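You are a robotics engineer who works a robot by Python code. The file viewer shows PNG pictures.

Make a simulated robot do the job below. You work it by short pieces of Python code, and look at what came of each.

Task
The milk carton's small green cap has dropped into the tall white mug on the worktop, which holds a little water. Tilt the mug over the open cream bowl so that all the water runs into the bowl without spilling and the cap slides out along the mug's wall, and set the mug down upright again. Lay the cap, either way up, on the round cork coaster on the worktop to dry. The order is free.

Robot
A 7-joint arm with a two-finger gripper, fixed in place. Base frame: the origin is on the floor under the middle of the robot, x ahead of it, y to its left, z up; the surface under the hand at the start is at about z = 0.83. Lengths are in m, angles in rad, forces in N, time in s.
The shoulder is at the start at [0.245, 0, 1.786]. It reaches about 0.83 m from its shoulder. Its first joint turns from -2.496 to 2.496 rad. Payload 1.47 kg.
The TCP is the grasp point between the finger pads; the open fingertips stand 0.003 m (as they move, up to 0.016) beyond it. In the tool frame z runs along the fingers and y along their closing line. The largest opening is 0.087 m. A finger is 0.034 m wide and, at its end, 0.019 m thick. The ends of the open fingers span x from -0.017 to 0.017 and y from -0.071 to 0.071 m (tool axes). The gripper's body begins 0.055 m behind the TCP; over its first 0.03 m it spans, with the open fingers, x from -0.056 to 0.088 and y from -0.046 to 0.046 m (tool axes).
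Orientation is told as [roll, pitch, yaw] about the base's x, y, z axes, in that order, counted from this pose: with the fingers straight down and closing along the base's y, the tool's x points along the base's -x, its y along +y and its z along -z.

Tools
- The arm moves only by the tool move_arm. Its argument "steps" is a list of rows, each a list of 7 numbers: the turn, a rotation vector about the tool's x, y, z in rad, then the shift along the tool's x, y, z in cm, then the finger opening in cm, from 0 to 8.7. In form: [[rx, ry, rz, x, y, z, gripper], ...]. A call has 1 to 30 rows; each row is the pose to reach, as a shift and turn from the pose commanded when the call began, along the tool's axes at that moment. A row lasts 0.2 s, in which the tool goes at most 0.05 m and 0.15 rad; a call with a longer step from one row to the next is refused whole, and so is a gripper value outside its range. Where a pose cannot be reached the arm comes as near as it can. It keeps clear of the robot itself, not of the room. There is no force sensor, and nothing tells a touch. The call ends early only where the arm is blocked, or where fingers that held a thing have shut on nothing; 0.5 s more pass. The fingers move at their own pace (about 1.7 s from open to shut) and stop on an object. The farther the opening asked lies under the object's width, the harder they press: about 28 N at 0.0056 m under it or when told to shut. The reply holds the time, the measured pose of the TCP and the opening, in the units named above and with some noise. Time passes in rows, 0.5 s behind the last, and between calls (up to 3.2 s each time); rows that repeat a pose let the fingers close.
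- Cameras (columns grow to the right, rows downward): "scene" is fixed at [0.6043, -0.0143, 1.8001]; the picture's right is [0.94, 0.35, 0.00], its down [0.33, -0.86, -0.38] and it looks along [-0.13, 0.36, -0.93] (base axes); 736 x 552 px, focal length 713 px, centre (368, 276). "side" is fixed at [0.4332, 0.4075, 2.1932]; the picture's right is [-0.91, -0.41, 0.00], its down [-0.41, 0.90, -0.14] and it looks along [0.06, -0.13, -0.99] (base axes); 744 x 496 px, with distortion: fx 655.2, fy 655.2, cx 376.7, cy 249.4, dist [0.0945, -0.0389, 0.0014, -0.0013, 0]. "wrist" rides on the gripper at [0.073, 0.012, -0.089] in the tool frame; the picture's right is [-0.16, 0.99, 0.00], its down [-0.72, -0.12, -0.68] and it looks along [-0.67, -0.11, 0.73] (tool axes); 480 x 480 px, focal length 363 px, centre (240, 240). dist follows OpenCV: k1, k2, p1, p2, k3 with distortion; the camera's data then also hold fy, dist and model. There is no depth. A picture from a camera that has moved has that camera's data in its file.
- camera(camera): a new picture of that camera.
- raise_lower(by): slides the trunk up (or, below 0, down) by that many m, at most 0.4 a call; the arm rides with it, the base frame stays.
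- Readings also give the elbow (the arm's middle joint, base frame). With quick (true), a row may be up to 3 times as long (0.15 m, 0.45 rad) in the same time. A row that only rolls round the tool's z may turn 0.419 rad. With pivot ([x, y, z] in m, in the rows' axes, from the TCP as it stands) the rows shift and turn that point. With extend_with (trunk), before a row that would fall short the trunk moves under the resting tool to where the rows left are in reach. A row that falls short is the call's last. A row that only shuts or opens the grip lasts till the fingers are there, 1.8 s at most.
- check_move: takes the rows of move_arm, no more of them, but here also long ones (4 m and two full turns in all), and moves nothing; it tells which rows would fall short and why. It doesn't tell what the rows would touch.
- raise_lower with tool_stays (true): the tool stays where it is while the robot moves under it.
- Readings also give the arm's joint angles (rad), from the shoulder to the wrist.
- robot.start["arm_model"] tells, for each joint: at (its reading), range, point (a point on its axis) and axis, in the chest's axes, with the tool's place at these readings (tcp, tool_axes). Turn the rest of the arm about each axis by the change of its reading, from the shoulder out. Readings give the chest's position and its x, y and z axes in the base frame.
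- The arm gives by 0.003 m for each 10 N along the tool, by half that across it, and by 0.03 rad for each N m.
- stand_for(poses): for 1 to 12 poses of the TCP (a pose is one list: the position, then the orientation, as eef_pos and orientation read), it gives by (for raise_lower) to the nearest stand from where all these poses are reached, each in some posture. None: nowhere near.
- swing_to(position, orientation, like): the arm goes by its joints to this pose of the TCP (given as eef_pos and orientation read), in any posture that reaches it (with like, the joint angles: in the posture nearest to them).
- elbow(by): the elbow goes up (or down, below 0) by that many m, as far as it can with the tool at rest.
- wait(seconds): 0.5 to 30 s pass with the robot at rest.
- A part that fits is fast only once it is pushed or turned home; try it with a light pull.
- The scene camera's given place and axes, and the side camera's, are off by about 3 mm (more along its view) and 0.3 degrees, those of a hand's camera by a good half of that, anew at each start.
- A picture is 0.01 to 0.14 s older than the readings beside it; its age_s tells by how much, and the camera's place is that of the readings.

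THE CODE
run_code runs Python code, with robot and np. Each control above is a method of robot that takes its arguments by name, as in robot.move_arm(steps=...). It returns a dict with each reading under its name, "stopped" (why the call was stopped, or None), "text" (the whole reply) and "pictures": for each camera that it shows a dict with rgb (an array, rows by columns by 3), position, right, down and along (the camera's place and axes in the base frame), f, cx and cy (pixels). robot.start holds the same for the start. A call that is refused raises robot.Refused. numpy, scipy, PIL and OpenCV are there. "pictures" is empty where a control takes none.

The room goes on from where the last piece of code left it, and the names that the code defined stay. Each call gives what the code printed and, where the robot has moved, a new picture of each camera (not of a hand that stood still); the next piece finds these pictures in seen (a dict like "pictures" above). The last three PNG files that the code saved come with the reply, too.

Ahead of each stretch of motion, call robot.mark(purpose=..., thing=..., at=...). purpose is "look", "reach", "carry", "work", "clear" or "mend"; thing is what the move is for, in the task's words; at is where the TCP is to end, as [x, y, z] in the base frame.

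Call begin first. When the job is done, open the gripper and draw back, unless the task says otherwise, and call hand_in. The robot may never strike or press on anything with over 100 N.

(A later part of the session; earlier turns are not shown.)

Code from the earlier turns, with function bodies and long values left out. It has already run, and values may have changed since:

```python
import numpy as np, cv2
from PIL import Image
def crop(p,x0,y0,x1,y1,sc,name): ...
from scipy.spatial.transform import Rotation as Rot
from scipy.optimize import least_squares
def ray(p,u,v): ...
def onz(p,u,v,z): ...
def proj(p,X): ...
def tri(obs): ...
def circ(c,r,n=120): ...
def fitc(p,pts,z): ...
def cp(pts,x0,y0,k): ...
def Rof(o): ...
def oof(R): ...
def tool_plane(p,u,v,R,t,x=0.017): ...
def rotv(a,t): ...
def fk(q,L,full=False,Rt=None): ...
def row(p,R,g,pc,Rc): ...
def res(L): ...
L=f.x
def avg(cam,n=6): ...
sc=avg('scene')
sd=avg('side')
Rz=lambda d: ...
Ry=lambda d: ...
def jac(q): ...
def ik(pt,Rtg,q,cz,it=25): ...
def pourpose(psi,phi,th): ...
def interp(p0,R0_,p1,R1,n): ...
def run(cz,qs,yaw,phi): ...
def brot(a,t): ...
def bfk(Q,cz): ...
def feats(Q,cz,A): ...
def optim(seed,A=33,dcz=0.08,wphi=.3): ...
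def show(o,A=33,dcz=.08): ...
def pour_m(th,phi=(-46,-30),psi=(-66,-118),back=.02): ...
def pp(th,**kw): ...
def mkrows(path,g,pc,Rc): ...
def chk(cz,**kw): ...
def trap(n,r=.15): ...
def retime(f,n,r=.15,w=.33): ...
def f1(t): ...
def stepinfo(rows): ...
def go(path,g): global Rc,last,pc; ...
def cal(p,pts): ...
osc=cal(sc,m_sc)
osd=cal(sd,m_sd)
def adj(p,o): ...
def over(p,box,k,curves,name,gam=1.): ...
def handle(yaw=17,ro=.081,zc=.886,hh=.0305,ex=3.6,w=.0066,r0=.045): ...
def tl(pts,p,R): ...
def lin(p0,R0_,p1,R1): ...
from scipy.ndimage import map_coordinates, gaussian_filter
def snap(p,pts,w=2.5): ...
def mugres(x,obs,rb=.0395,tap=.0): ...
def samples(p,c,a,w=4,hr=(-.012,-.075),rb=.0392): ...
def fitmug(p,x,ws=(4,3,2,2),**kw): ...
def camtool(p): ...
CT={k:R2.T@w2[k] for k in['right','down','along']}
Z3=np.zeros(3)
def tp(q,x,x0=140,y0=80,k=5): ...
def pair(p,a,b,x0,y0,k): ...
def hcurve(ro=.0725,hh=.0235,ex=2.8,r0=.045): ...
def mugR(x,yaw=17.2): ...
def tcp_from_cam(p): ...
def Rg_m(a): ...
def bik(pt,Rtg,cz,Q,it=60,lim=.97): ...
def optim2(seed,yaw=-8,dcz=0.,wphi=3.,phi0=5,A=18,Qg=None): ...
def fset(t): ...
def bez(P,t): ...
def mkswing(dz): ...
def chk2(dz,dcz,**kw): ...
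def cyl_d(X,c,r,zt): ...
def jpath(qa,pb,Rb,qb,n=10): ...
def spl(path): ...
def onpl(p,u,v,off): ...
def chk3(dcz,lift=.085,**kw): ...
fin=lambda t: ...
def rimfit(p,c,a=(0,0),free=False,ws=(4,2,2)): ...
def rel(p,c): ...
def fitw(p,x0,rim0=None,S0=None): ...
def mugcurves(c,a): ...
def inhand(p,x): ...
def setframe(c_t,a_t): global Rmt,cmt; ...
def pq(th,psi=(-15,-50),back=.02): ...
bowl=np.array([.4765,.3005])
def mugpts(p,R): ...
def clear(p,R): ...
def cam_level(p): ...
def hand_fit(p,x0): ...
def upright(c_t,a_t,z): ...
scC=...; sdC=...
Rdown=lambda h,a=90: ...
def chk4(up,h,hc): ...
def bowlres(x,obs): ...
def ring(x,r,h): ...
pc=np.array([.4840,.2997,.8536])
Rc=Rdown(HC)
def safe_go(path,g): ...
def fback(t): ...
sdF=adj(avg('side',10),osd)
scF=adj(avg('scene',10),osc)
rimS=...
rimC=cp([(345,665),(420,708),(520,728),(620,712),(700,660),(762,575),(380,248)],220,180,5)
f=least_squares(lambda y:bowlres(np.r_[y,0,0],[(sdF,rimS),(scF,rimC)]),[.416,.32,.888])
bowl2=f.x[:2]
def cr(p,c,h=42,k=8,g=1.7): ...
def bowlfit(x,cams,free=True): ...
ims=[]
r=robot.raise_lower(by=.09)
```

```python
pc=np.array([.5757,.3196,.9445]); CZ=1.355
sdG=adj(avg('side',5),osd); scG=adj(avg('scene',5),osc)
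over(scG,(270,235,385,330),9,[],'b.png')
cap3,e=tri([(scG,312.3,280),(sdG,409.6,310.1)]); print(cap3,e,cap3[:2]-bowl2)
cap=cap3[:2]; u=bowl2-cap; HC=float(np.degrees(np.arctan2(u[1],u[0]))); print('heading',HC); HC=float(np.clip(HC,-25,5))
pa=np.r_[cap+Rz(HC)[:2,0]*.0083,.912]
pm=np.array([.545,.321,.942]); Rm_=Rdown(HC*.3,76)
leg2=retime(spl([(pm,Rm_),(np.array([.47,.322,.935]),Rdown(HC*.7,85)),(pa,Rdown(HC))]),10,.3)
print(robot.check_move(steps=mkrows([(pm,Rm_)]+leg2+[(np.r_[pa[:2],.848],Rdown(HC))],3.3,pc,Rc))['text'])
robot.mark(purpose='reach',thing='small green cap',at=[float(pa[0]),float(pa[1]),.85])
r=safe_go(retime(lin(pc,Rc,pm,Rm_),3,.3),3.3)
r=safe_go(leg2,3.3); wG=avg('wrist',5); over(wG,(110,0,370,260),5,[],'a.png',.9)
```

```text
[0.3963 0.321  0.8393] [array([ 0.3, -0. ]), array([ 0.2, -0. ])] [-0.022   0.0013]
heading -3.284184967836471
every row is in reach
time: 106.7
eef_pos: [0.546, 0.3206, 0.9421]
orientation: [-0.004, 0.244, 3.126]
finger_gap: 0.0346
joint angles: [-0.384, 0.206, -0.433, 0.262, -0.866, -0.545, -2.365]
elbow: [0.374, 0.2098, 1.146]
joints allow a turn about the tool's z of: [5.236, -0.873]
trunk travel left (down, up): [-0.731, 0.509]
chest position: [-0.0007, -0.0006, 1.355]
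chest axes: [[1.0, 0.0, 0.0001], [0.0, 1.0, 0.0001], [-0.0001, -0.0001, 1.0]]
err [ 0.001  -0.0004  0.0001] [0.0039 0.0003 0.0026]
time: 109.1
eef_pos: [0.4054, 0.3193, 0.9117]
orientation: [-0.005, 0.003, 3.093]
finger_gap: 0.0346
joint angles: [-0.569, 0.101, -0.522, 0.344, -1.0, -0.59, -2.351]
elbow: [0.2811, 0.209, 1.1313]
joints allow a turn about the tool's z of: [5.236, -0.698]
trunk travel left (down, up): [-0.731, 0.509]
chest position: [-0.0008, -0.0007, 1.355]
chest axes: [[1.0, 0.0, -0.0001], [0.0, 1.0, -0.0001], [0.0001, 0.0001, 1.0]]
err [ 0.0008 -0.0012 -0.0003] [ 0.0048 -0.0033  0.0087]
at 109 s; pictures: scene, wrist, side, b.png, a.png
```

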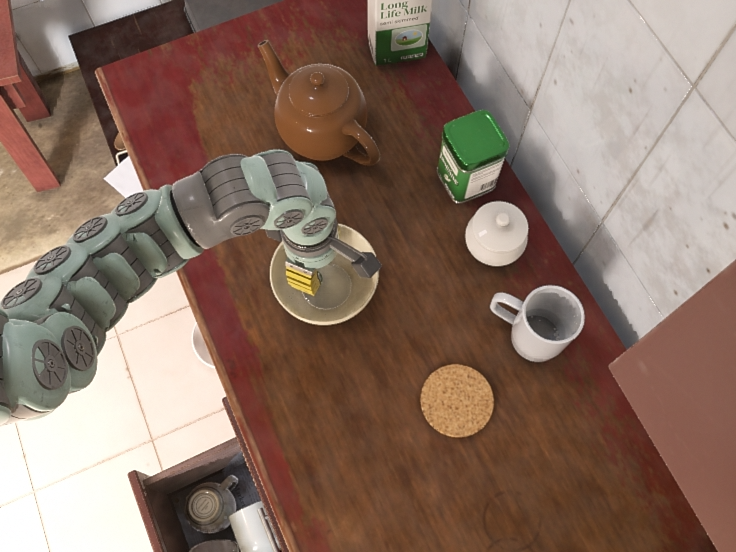

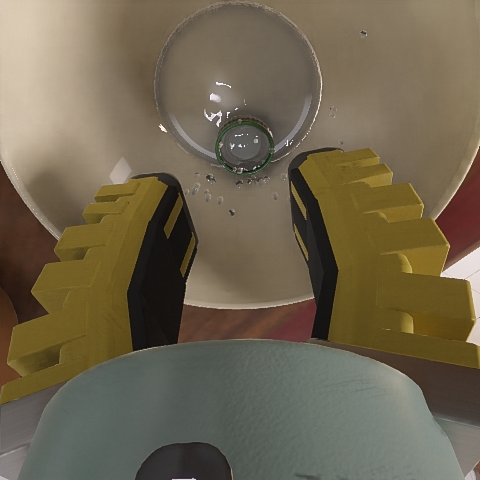

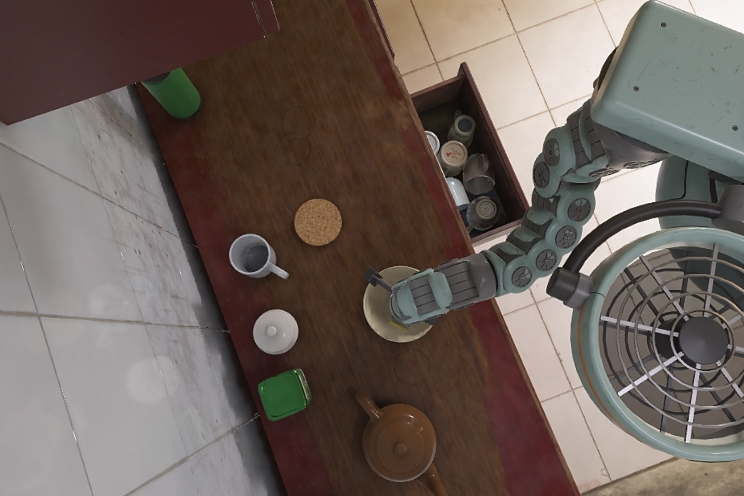

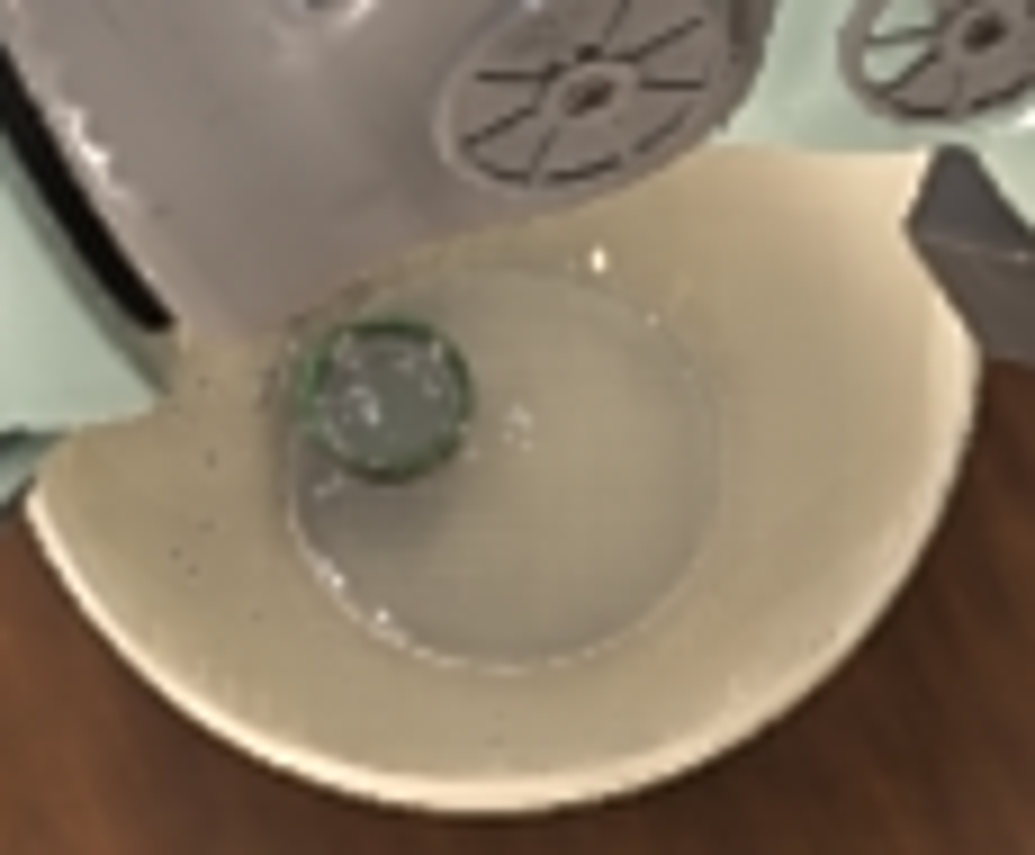

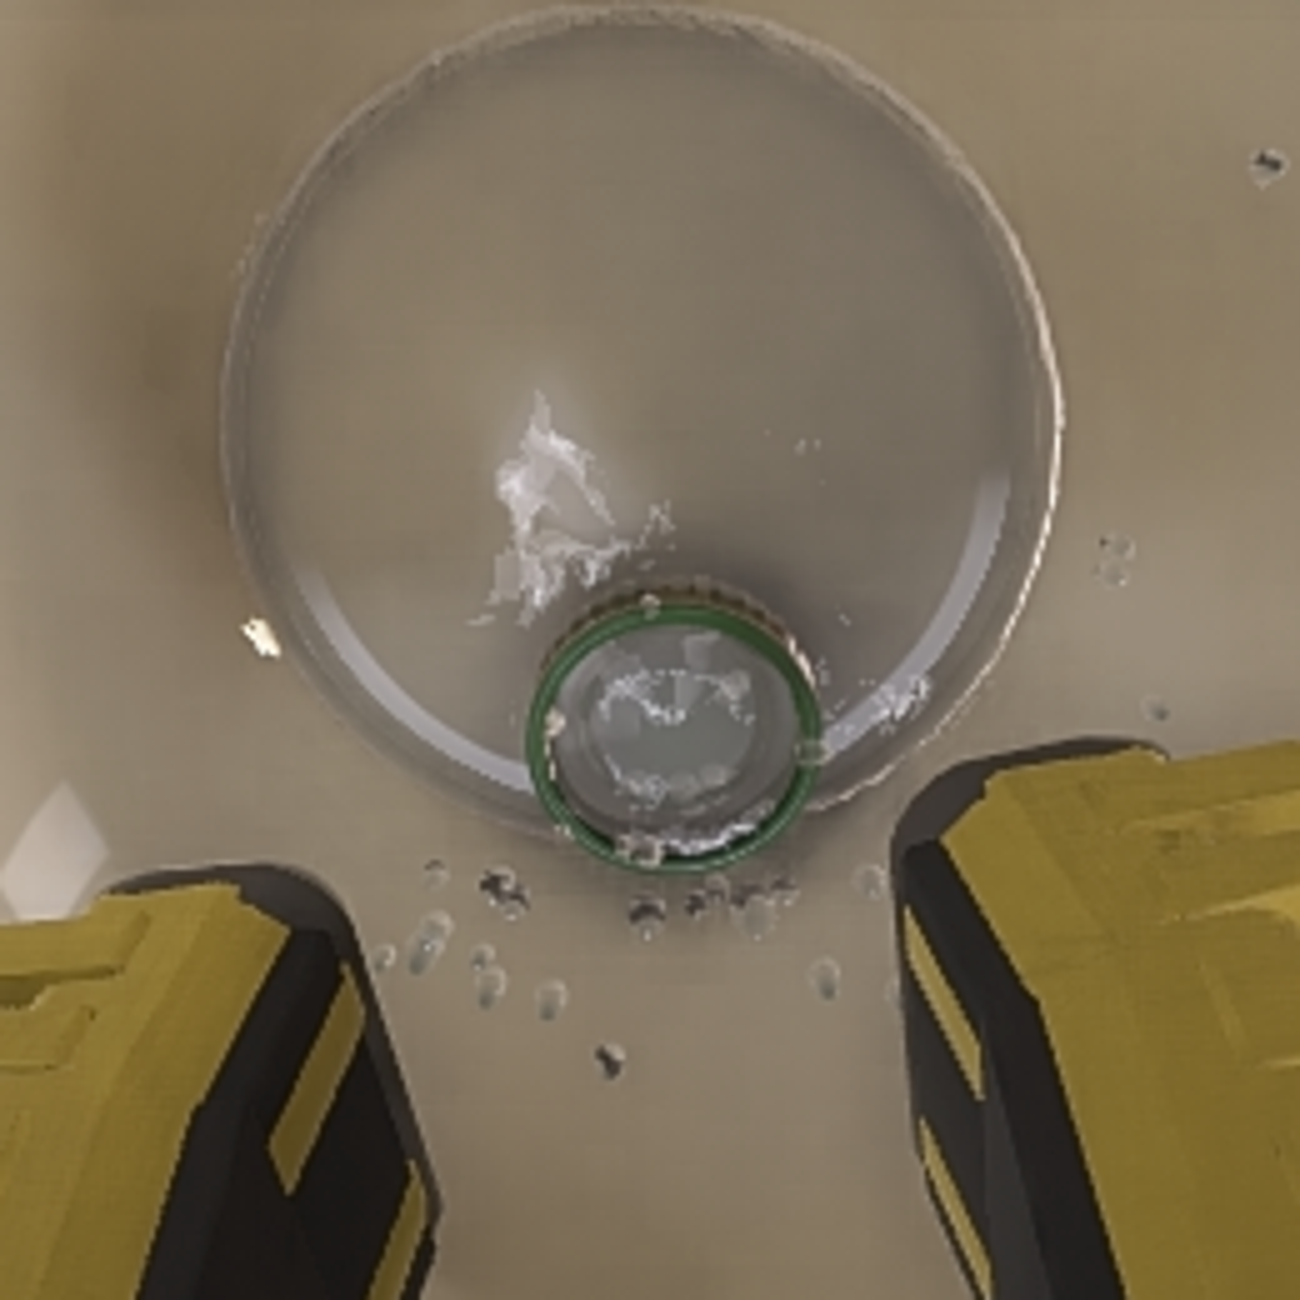

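```python
capr=snap(wG,cp([(680,601),(770,630),(812,690),(822,745),(795,815),(740,860),(670,875),(595,855),(545,805),(527,745),(545,680),(600,625)],110,0,5),1.)
pool=snap(wG,cp([(630,4),(830,58),(980,185),(1063,410),(1020,630),(920,750),(830,805),(520,830),(380,770),(270,645),(221,430),(275,225),(430,62)],110,0,5),1.5)
flo=cp([(322,570),(390,680),(460,735),(525,762),(825,730),(900,665),(955,575),(980,480)],110,0,5)
brim=[(3,168),(25,207),(55,238),(190,305),(245,309),(310,299),(440,215),(462,182),(478,148)]
for z in[.832,.836,.84,.844,.848]: print(z,'cap',fitc(wG,capr,z),'pool',fitc(wG,pool,z),'floor',fitc(wG,flo,z))
for z in[.886,.89,.894]: print(z,fitc(wG,np.r_[snap(wG,brim[:3]),snap(wG,brim[3:6]),snap(wG,brim[6:])],z))
print(tcp_from_cam(wG)[0],fk(np.array(r['joint angles']),L)[0]+r['chest position'],pc)
print('side cap',onz(sdF,409.5,310.1,.845),'scene cap',onz(scG,270+388/9,235+399/9,.845),'side pool',fitc(sdF,cp([(465,650),(515,762),(600,780),(680,750),(735,620),(665,528)],325,225,8),.837))
print('pool after pour',fitc(adj(sdC,osd),cp([(232,450),(432,248),(632,450),(432,651)],335,240,10),.84))
over(wG,(205,105,285,185),14,[],'a.png',.8)
```

```text
0.832 cap [0.3847 0.324  0.0157 0.0002] pool [0.4115 0.3218 0.0387 0.0004] floor [0.4129 0.3217 0.032  0.0002]
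0.836 cap [0.3869 0.3236 0.0153 0.0002] pool [0.413  0.3214 0.0378 0.0004] floor [0.4144 0.3213 0.0313 0.0002]
0.84 cap [0.3891 0.3232 0.015  0.0001] pool [0.4146 0.3211 0.0369 0.0004] floor [0.4159 0.321  0.0305 0.0001]
0.844 cap [0.3912 0.3228 0.0146 0.0001] pool [0.4161 0.3207 0.036  0.0004] floor [0.4174 0.3206 0.0298 0.0001]
0.848 cap [0.3934 0.3224 0.0142 0.0001] pool [0.4177 0.3203 0.0351 0.0004] floor [0.4189 0.3202 0.029  0.0001]
0.886 [0.4074 0.323  0.0864 0.0001]
0.89 [0.4098 0.3224 0.0834 0.0001]
0.894 [0.4122 0.3218 0.0805 0.0001]
[0.4055 0.3224 0.9133] [0.4036 0.318  0.9113] [0.4046 0.3205 0.912 ]
side cap [0.397  0.3216 0.845 ] scene cap [0.3979 0.3202 0.845 ] side pool [0.4188 0.321  0.0351 0.001 ]
pool after pour [0.4769 0.3003 0.0416 0.0002]
at 109 s; pictures: a.png
```

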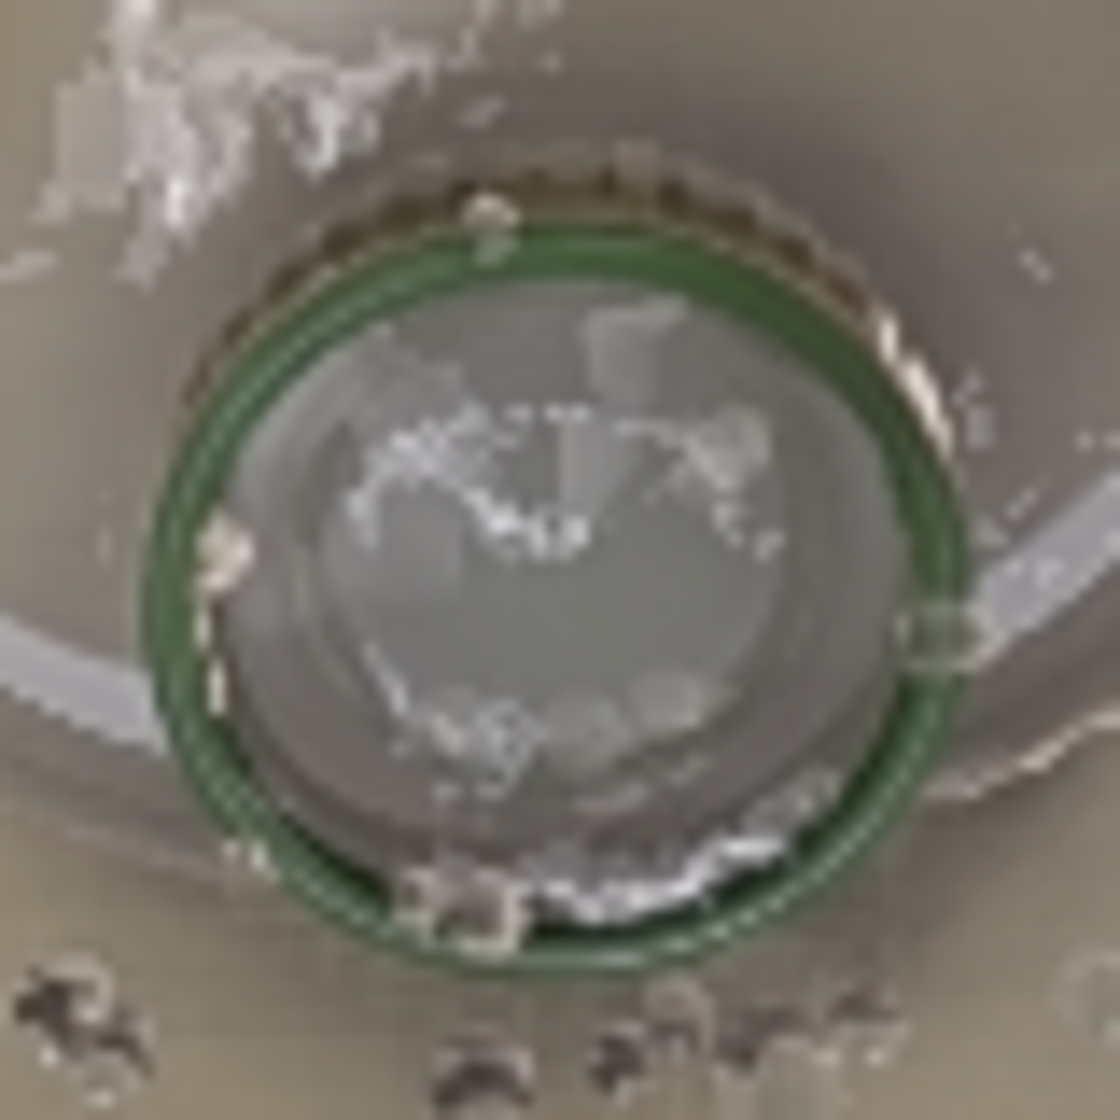

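```python
scH=avg('scene',8); sdH=avg('side',8)
def ratio(a,b,box,k):
    x0,y0,x1,y1=box; A_=gaussian_filter(a['rgb'].astype(float),(.6,.6,0))[y0:y1,x0:x1]; B_=gaussian_filter(b['rgb'].astype(float),(.6,.6,0))[y0:y1,x0:x1]
    return cv2.resize(np.clip(128+400*np.log((A_+5)/(B_+5)),0,255).astype(np.uint8),None,fx=k,fy=k,interpolation=cv2.INTER_CUBIC)
Image.fromarray(ratio(scH,sc,(170,150,520,480),3)).save('a.png'); Image.fromarray(ratio(sdH,sd,(290,170,530,400),5)).save('b.png'); Image.fromarray(ratio(sdG,sd,(290,170,530,400),5)).save('c.png')
```

```text
at 114 s; pictures: a.png, b.png, c.png
```

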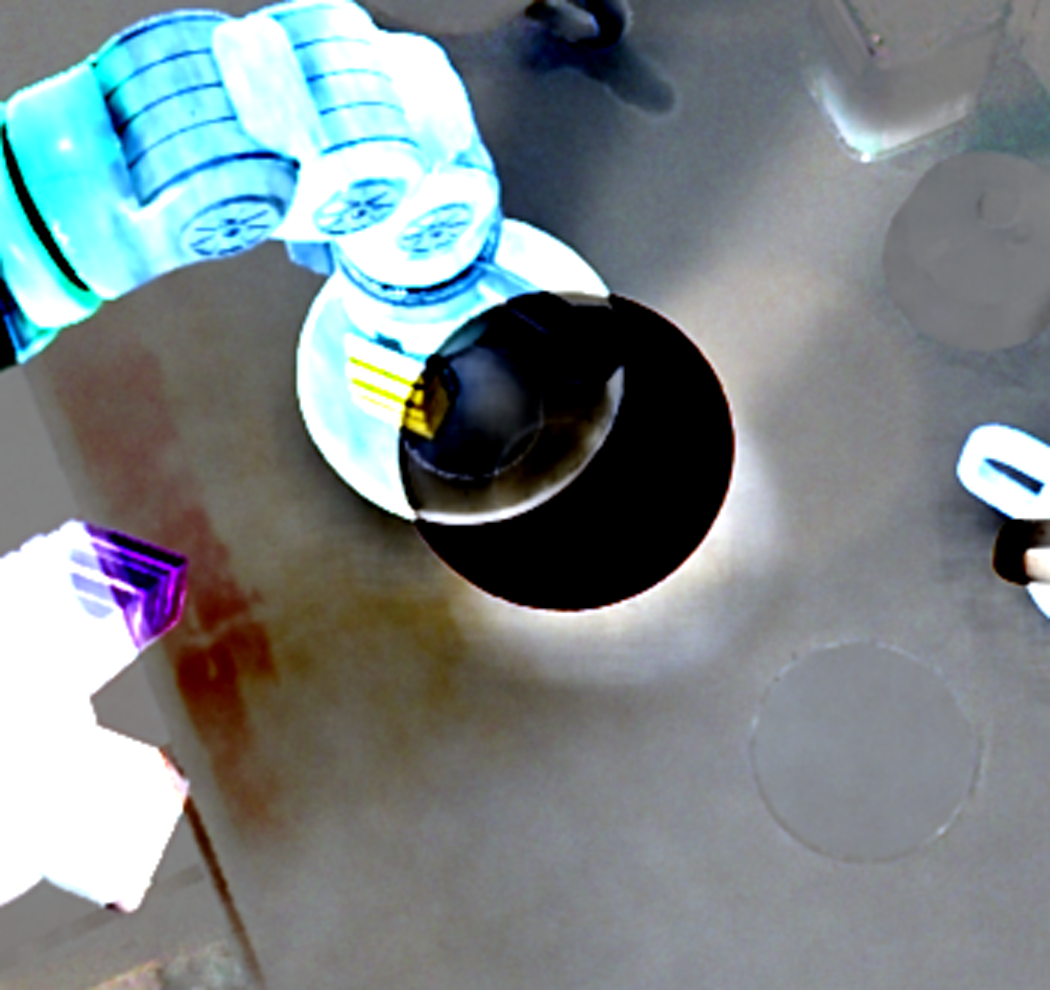

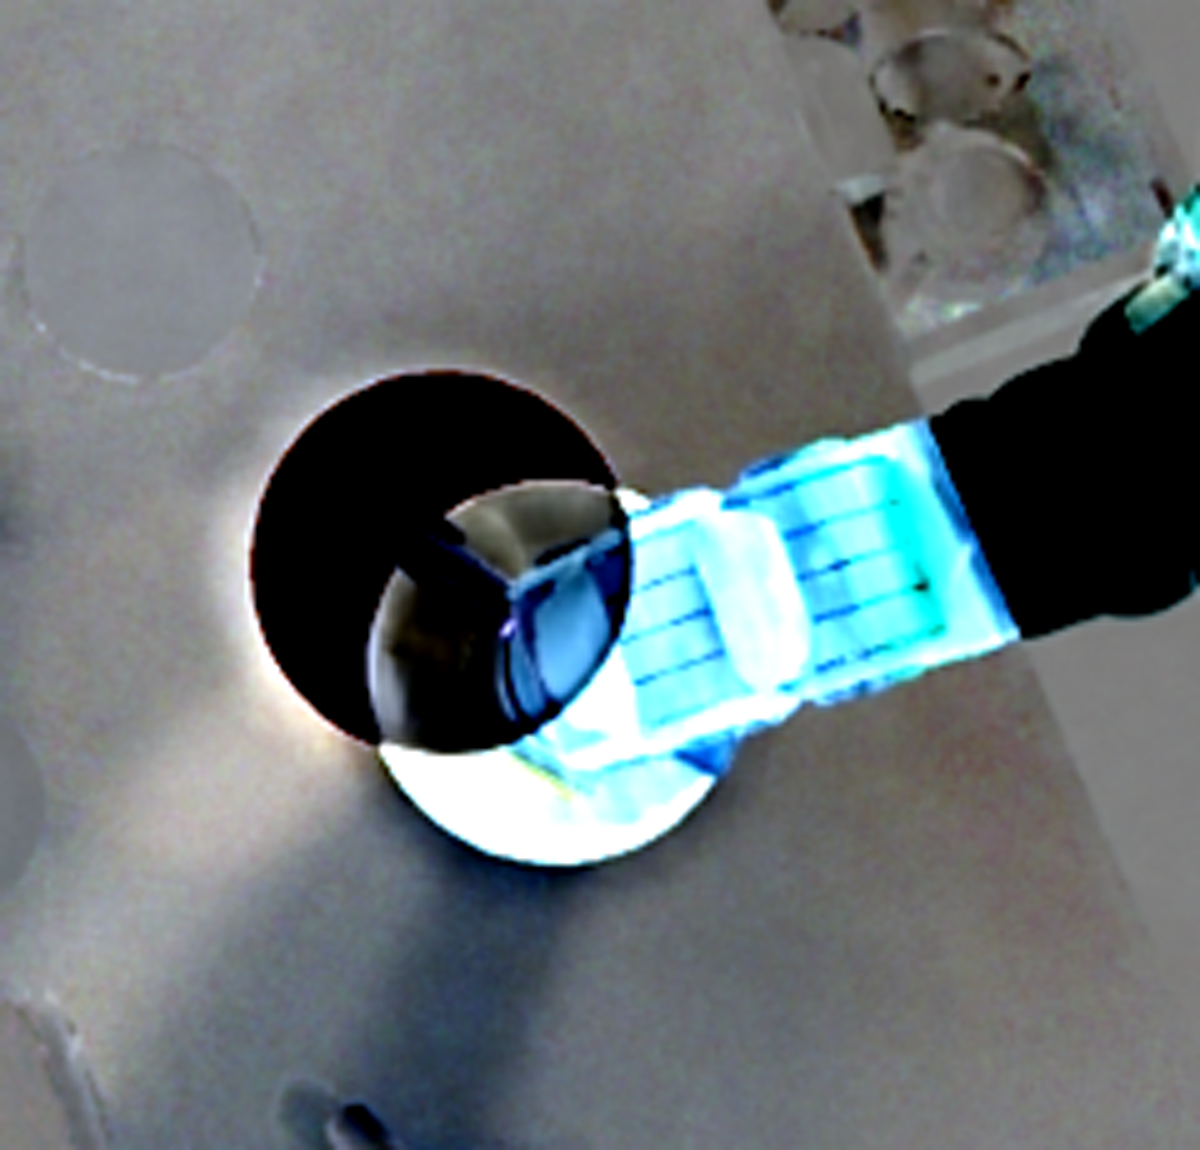

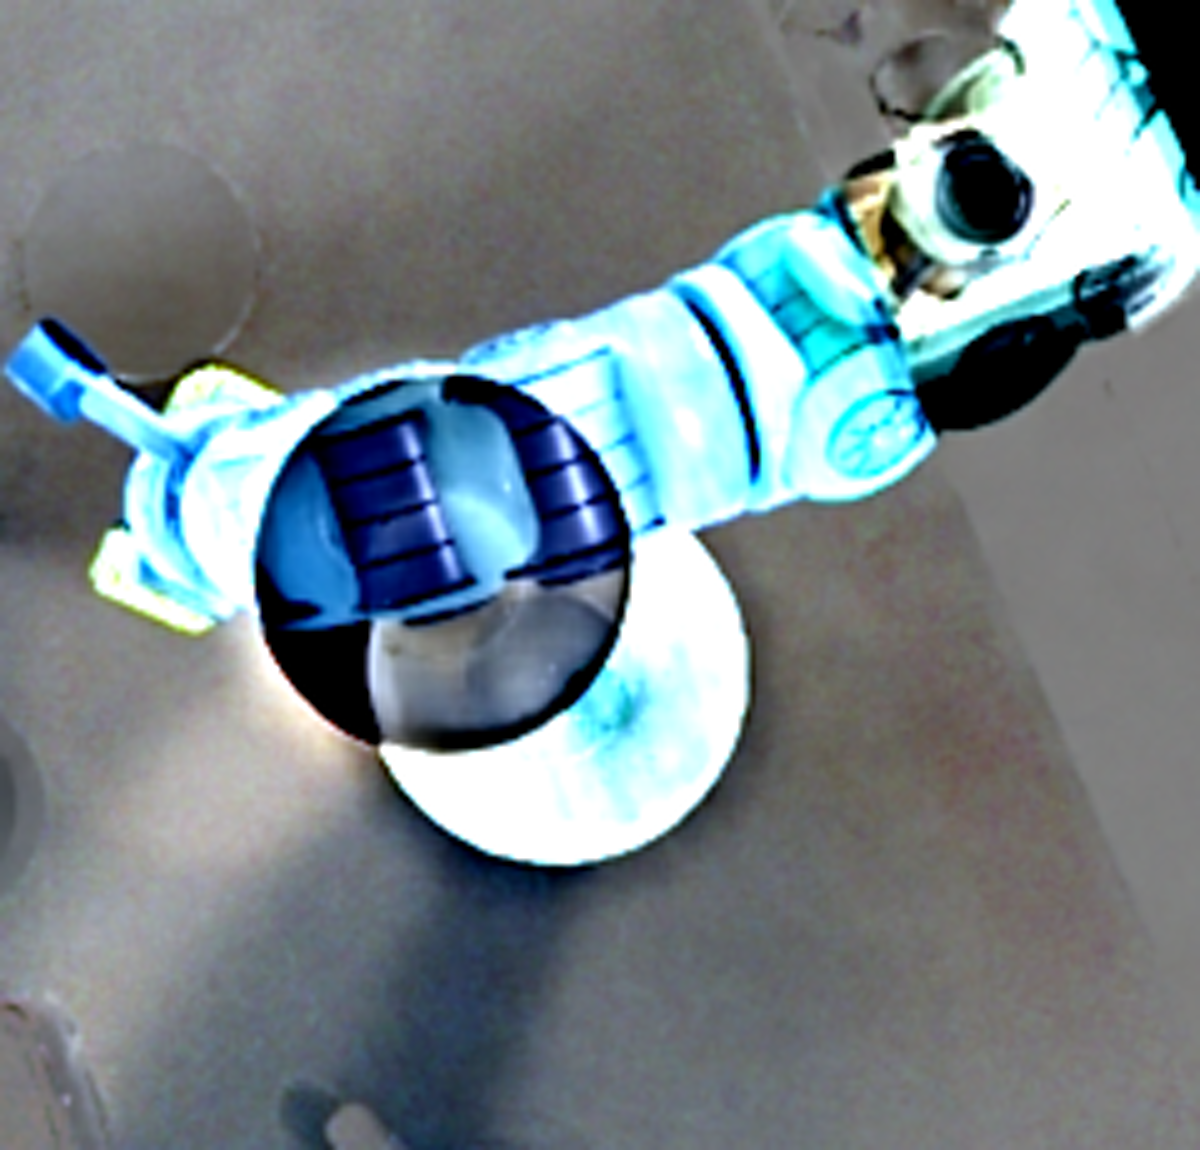

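```python
pG=pc.copy(); p1_=pc+[-.003,-.0012,-.043]
robot.mark(purpose='reach',thing='small green cap',at=list(map(float,p1_-[0,0,.011])))
r=safe_go(retime(lin(pc,Rc,p1_,Rc),6,.35),3.0); wH=avg('wrist',4); over(wH,(140,80,340,280),6,[],'a.png',.8)
```

```text
time: 115.9
eef_pos: [0.4011, 0.3197, 0.8693]
orientation: [-0.002, 0.001, 3.082]
finger_gap: 0.032
joint angles: [-0.487, 0.094, -0.485, 0.29, -0.916, -0.536, -2.258]
elbow: [0.2897, 0.2018, 1.1113]
joints allow a turn about the tool's z of: [5.236, -0.698]
trunk travel left (down, up): [-0.731, 0.509]
chest position: [-0.0007, -0.0007, 1.355]
chest axes: [[1.0, 0.0, 0.0], [0.0, 1.0, 0.0001], [0.0, -0.0001, 1.0]]
err [-0.0005  0.0004  0.0003] [ 0.0019 -0.0011 -0.0023]
at 116 s; pictures: scene, wrist, side, a.png
```

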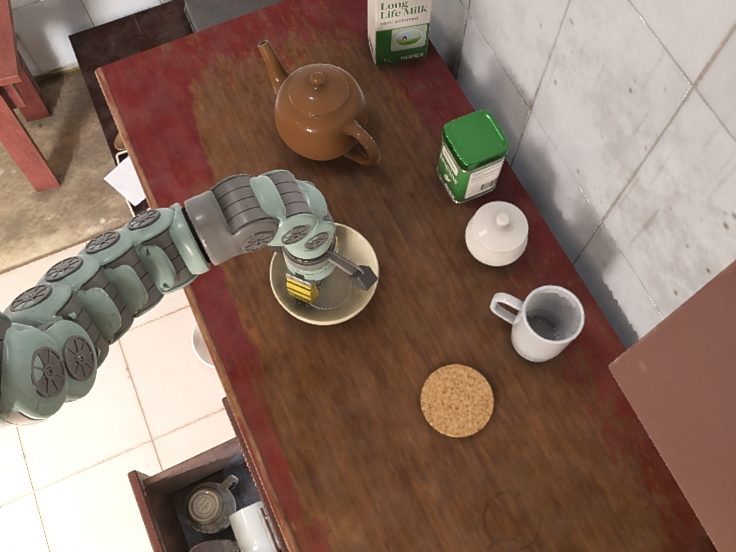

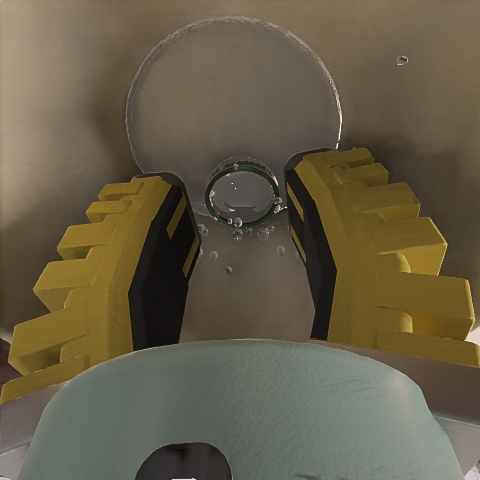

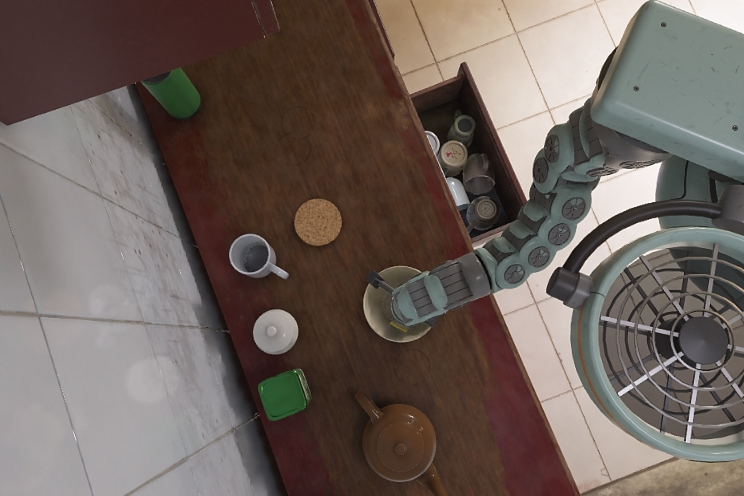

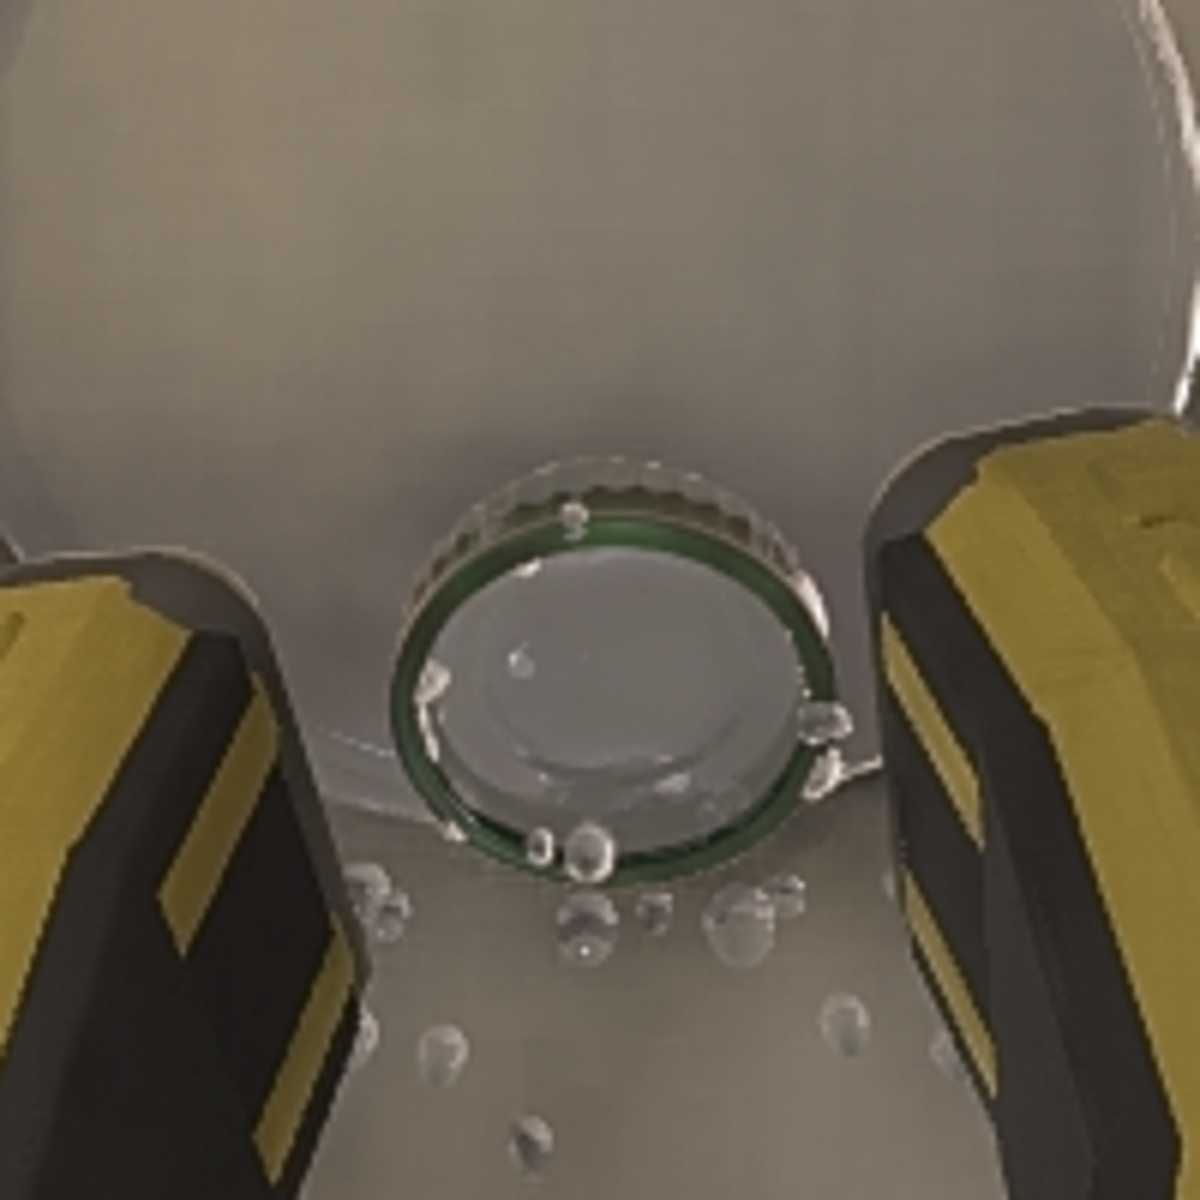

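```python
capr2=snap(wH,cp([(625,510),(740,542),(810,610),(836,685),(790,812),(705,868),(530,875),(420,790),(390,705),(420,615),(500,543)],140,80,6),.8)
pool2=snap(wH,[(132,150),(125,110),(135,70),(170,32),(225,15),(280,27),(322,62),(341,105),(342,140)],1.5)
def toolcam(p,shift):
    q=dict(p); F=np.diag([1,-1,-1.])
    for k in['right','down','along']: q[k]=F@CT[k]
    q['position']=F@CT['position']+shift; return q
sh=Rz(HC).T@(pG-pc); g_,h_=toolcam(wG,sh),toolcam(wH,Z3); print(sh)
for z in[-.014,-.018,-.022,-.026,-.030]: print(z,'cap',fitc(g_,capr,z)[:3],fitc(h_,capr2,z),'pool',fitc(g_,pool,z)[:3],fitc(h_,pool2,z))
def c3(y,obs):
    a=np.r_[y[4:6],1]; o=[]
    for p,U in obs:
        for u,v in U:
            d=ray(p,u,v); X=p['position']+d*((y[:3]-p['position'])@a)/(d@a); o.append(1000*(np.linalg.norm(X-y[:3])-y[3]))
    return o
f=least_squares(c3,[-.007,0,-.018,.0137,0,0],args=([(g_,capr),(h_,capr2)],)); print(f.x,np.abs(f.fun).mean())
for a_,b_ in[((648,918),(586,930)),((755,912),(740,927)),((551,1000),(443,1055)),((826,978),(844,1025)),((610,1062),(531,1147)),((489,988),(355,1042)),((652,603),(573,520))]:
    print('drop',tri([(g_,110+a_[0]/5,a_[1]/5),(h_,140+b_[0]/6,80+b_[1]/6)]))
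```

```text
[0.0029 0.0014 0.043 ]
-0.014 cap [-0.0047 -0.      0.0135] [-0.0025 -0.001   0.0133  0.0003] pool [ 0.0184 -0.0008  0.0332] [ 0.0205 -0.0019  0.0328  0.0002]
-0.018 cap [-0.0069  0.0003  0.0138] [-0.0054 -0.0005  0.0138  0.0004] pool [ 0.0168 -0.0006  0.0341] [ 0.0184 -0.0015  0.034   0.0002]
-0.022 cap [-0.009   0.0006  0.0142] [-0.0084 -0.0001  0.0143  0.0004] pool [ 0.0152 -0.0003  0.035 ] [ 0.0164 -0.0011  0.0353  0.0002]
-0.026 cap [-0.0112  0.0009  0.0146] [-0.0113  0.0003  0.0148  0.0004] pool [0.0137 0.     0.0359] [ 0.0144 -0.0007  0.0366  0.0002]
-0.03 cap [-0.0134  0.0012  0.0149] [-0.0142  0.0008  0.0153  0.0004] pool [0.0121 0.0003 0.0368] [ 0.0124 -0.0003  0.0378  0.0002]
[-0.0112  0.0006 -0.026   0.0144  0.0742 -0.0418] 0.22281029031952163
drop (array([-0.0307,  0.0059, -0.0271]), [array([1., 0.]), array([-1.3, -0.1])])
drop (array([-0.03  , -0.0053, -0.0246]), [array([ 0.9, -0.1]), array([-1.1,  0. ])])
drop (array([-0.0341,  0.0167, -0.0194]), [array([0.9, 0.1]), array([-1.2, -0.1])])
drop (array([-0.0354, -0.0117, -0.0191]), [array([ 0.9, -0.1]), array([-1.1,  0.1])])
drop (array([-0.0391,  0.0112, -0.0143]), [array([1.1, 0.1]), array([-1.3, -0.1])])
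drop (array([-0.0313,  0.0225, -0.0189]), [array([1.2, 0.2]), array([-1.4, -0.2])])
drop (array([ 0.0051,  0.0003, -0.0231]), [array([0.1, 0. ]), array([-0.1, -0. ])])
at 116 s; pictures: none, as the robot has not moved
```

```python
pH=pc.copy(); p1_=pc+[.0005,-.0009,-.012]
robot.mark(purpose='reach',thing='small green cap',at=list(map(float,p1_)))
r=safe_go(retime(lin(pc,Rc,p1_,Rc),4,.35),3.0); wI=avg('wrist',4); over(wI,(140,110,340,310),6,[],'a.png',.7)
```

```text
time: 118.0
eef_pos: [0.4041, 0.3194, 0.8636]
orientation: [-0.007, -0.002, 3.087]
finger_gap: 0.028
joint angles: [-0.463, 0.096, -0.476, 0.278, -0.89, -0.527, -2.253]
elbow: [0.2963, 0.2007, 1.1089]
joints allow a turn about the tool's z of: [5.236, -0.698]
trunk travel left (down, up): [-0.731, 0.509]
chest position: [-0.0004, -0.0005, 1.3551]
chest axes: [[1.0, 0.0, 0.0005], [0.0, 1.0, 0.0004], [-0.0005, -0.0004, 1.0]]
err [0.002  0.001  0.0066] [0.0071 0.0016 0.0027]
at 118 s; pictures: scene, wrist, side, a.png
```

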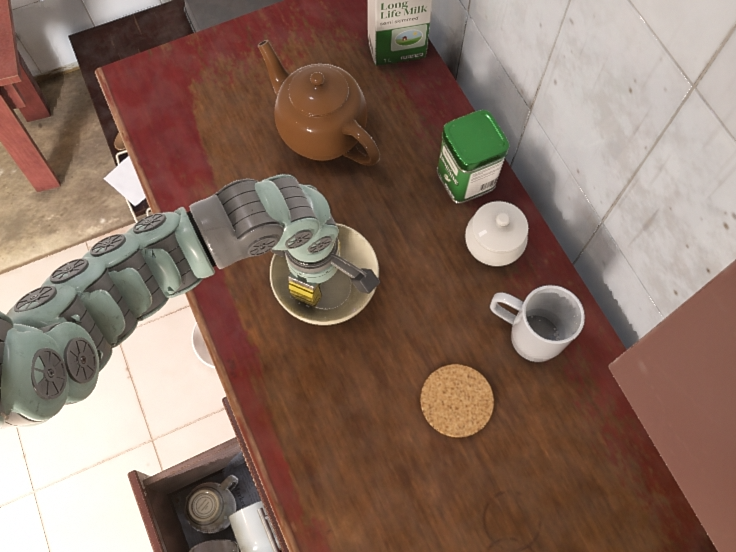

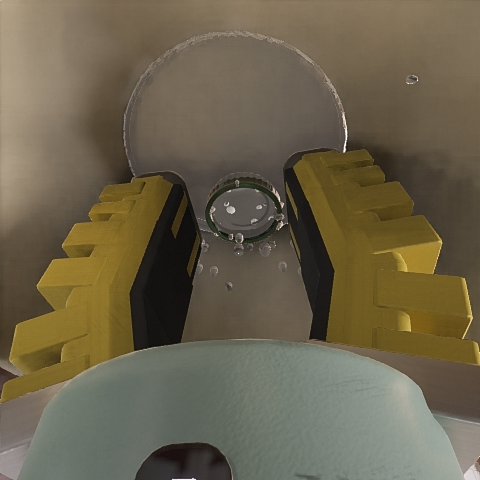

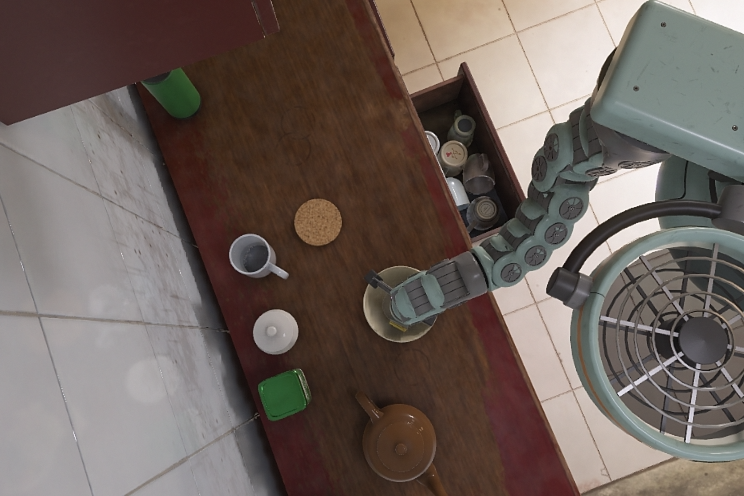

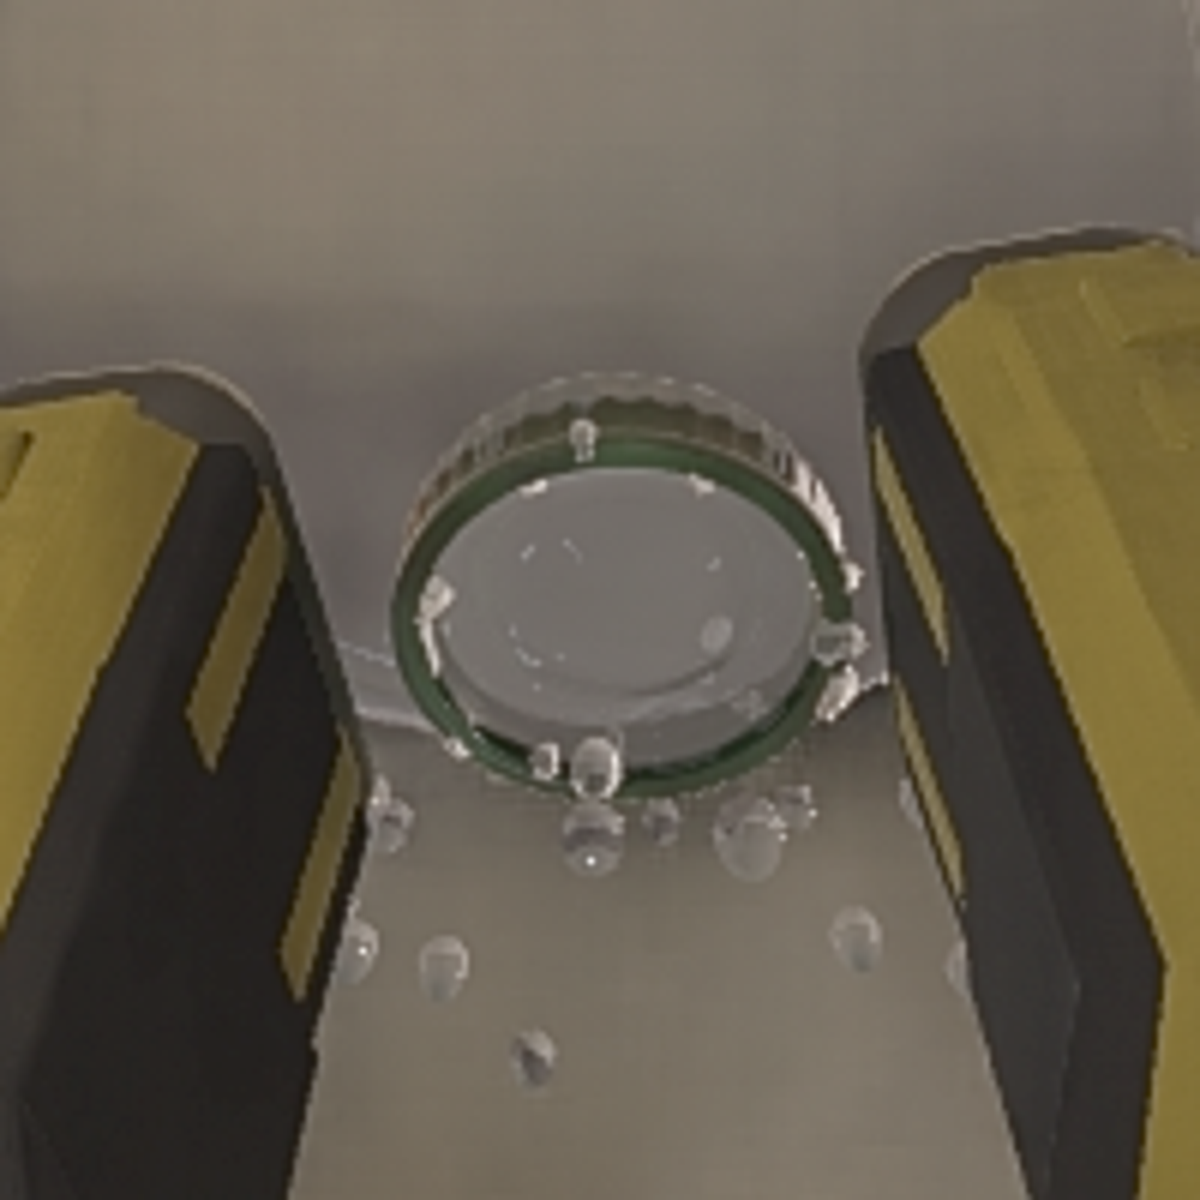

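```python
xy=pc[:2]+[-.0005,-.0003]
robot.mark(purpose='reach',thing='small green cap',at=[float(xy[0]),float(xy[1]),.8622])
path=[(np.r_[xy,z],Rc) for z in(.862,.865,.865,.8635,.8622,.8622)]
r=go(path,[3.0,2.1,2.1,2.1,2.1,2.1]); wJ=avg('wrist',4); over(wJ,(140,110,340,310),6,[],'a.png',.7)
```

```text
time: 120.1
eef_pos: [0.4016, 0.3169, 0.8627]
orientation: [-0.003, -0.002, 3.083]
finger_gap: 0.0231
joint angles: [-0.471, 0.094, -0.478, 0.283, -0.899, -0.529, -2.255]
elbow: [0.2954, 0.1972, 1.1103]
joints allow a turn about the tool's z of: [5.236, -0.698]
trunk travel left (down, up): [-0.731, 0.509]
chest position: [-0.0006, -0.0007, 1.3551]
chest axes: [[1.0, 0.0, 0.0001], [0.0, 1.0, 0.0001], [-0.0001, -0.0001, 1.0]]
err [ 0.     -0.0012  0.0005] [ 0.0031  0.0018 -0.0013]
at 120 s; pictures: scene, wrist, side, a.png
```

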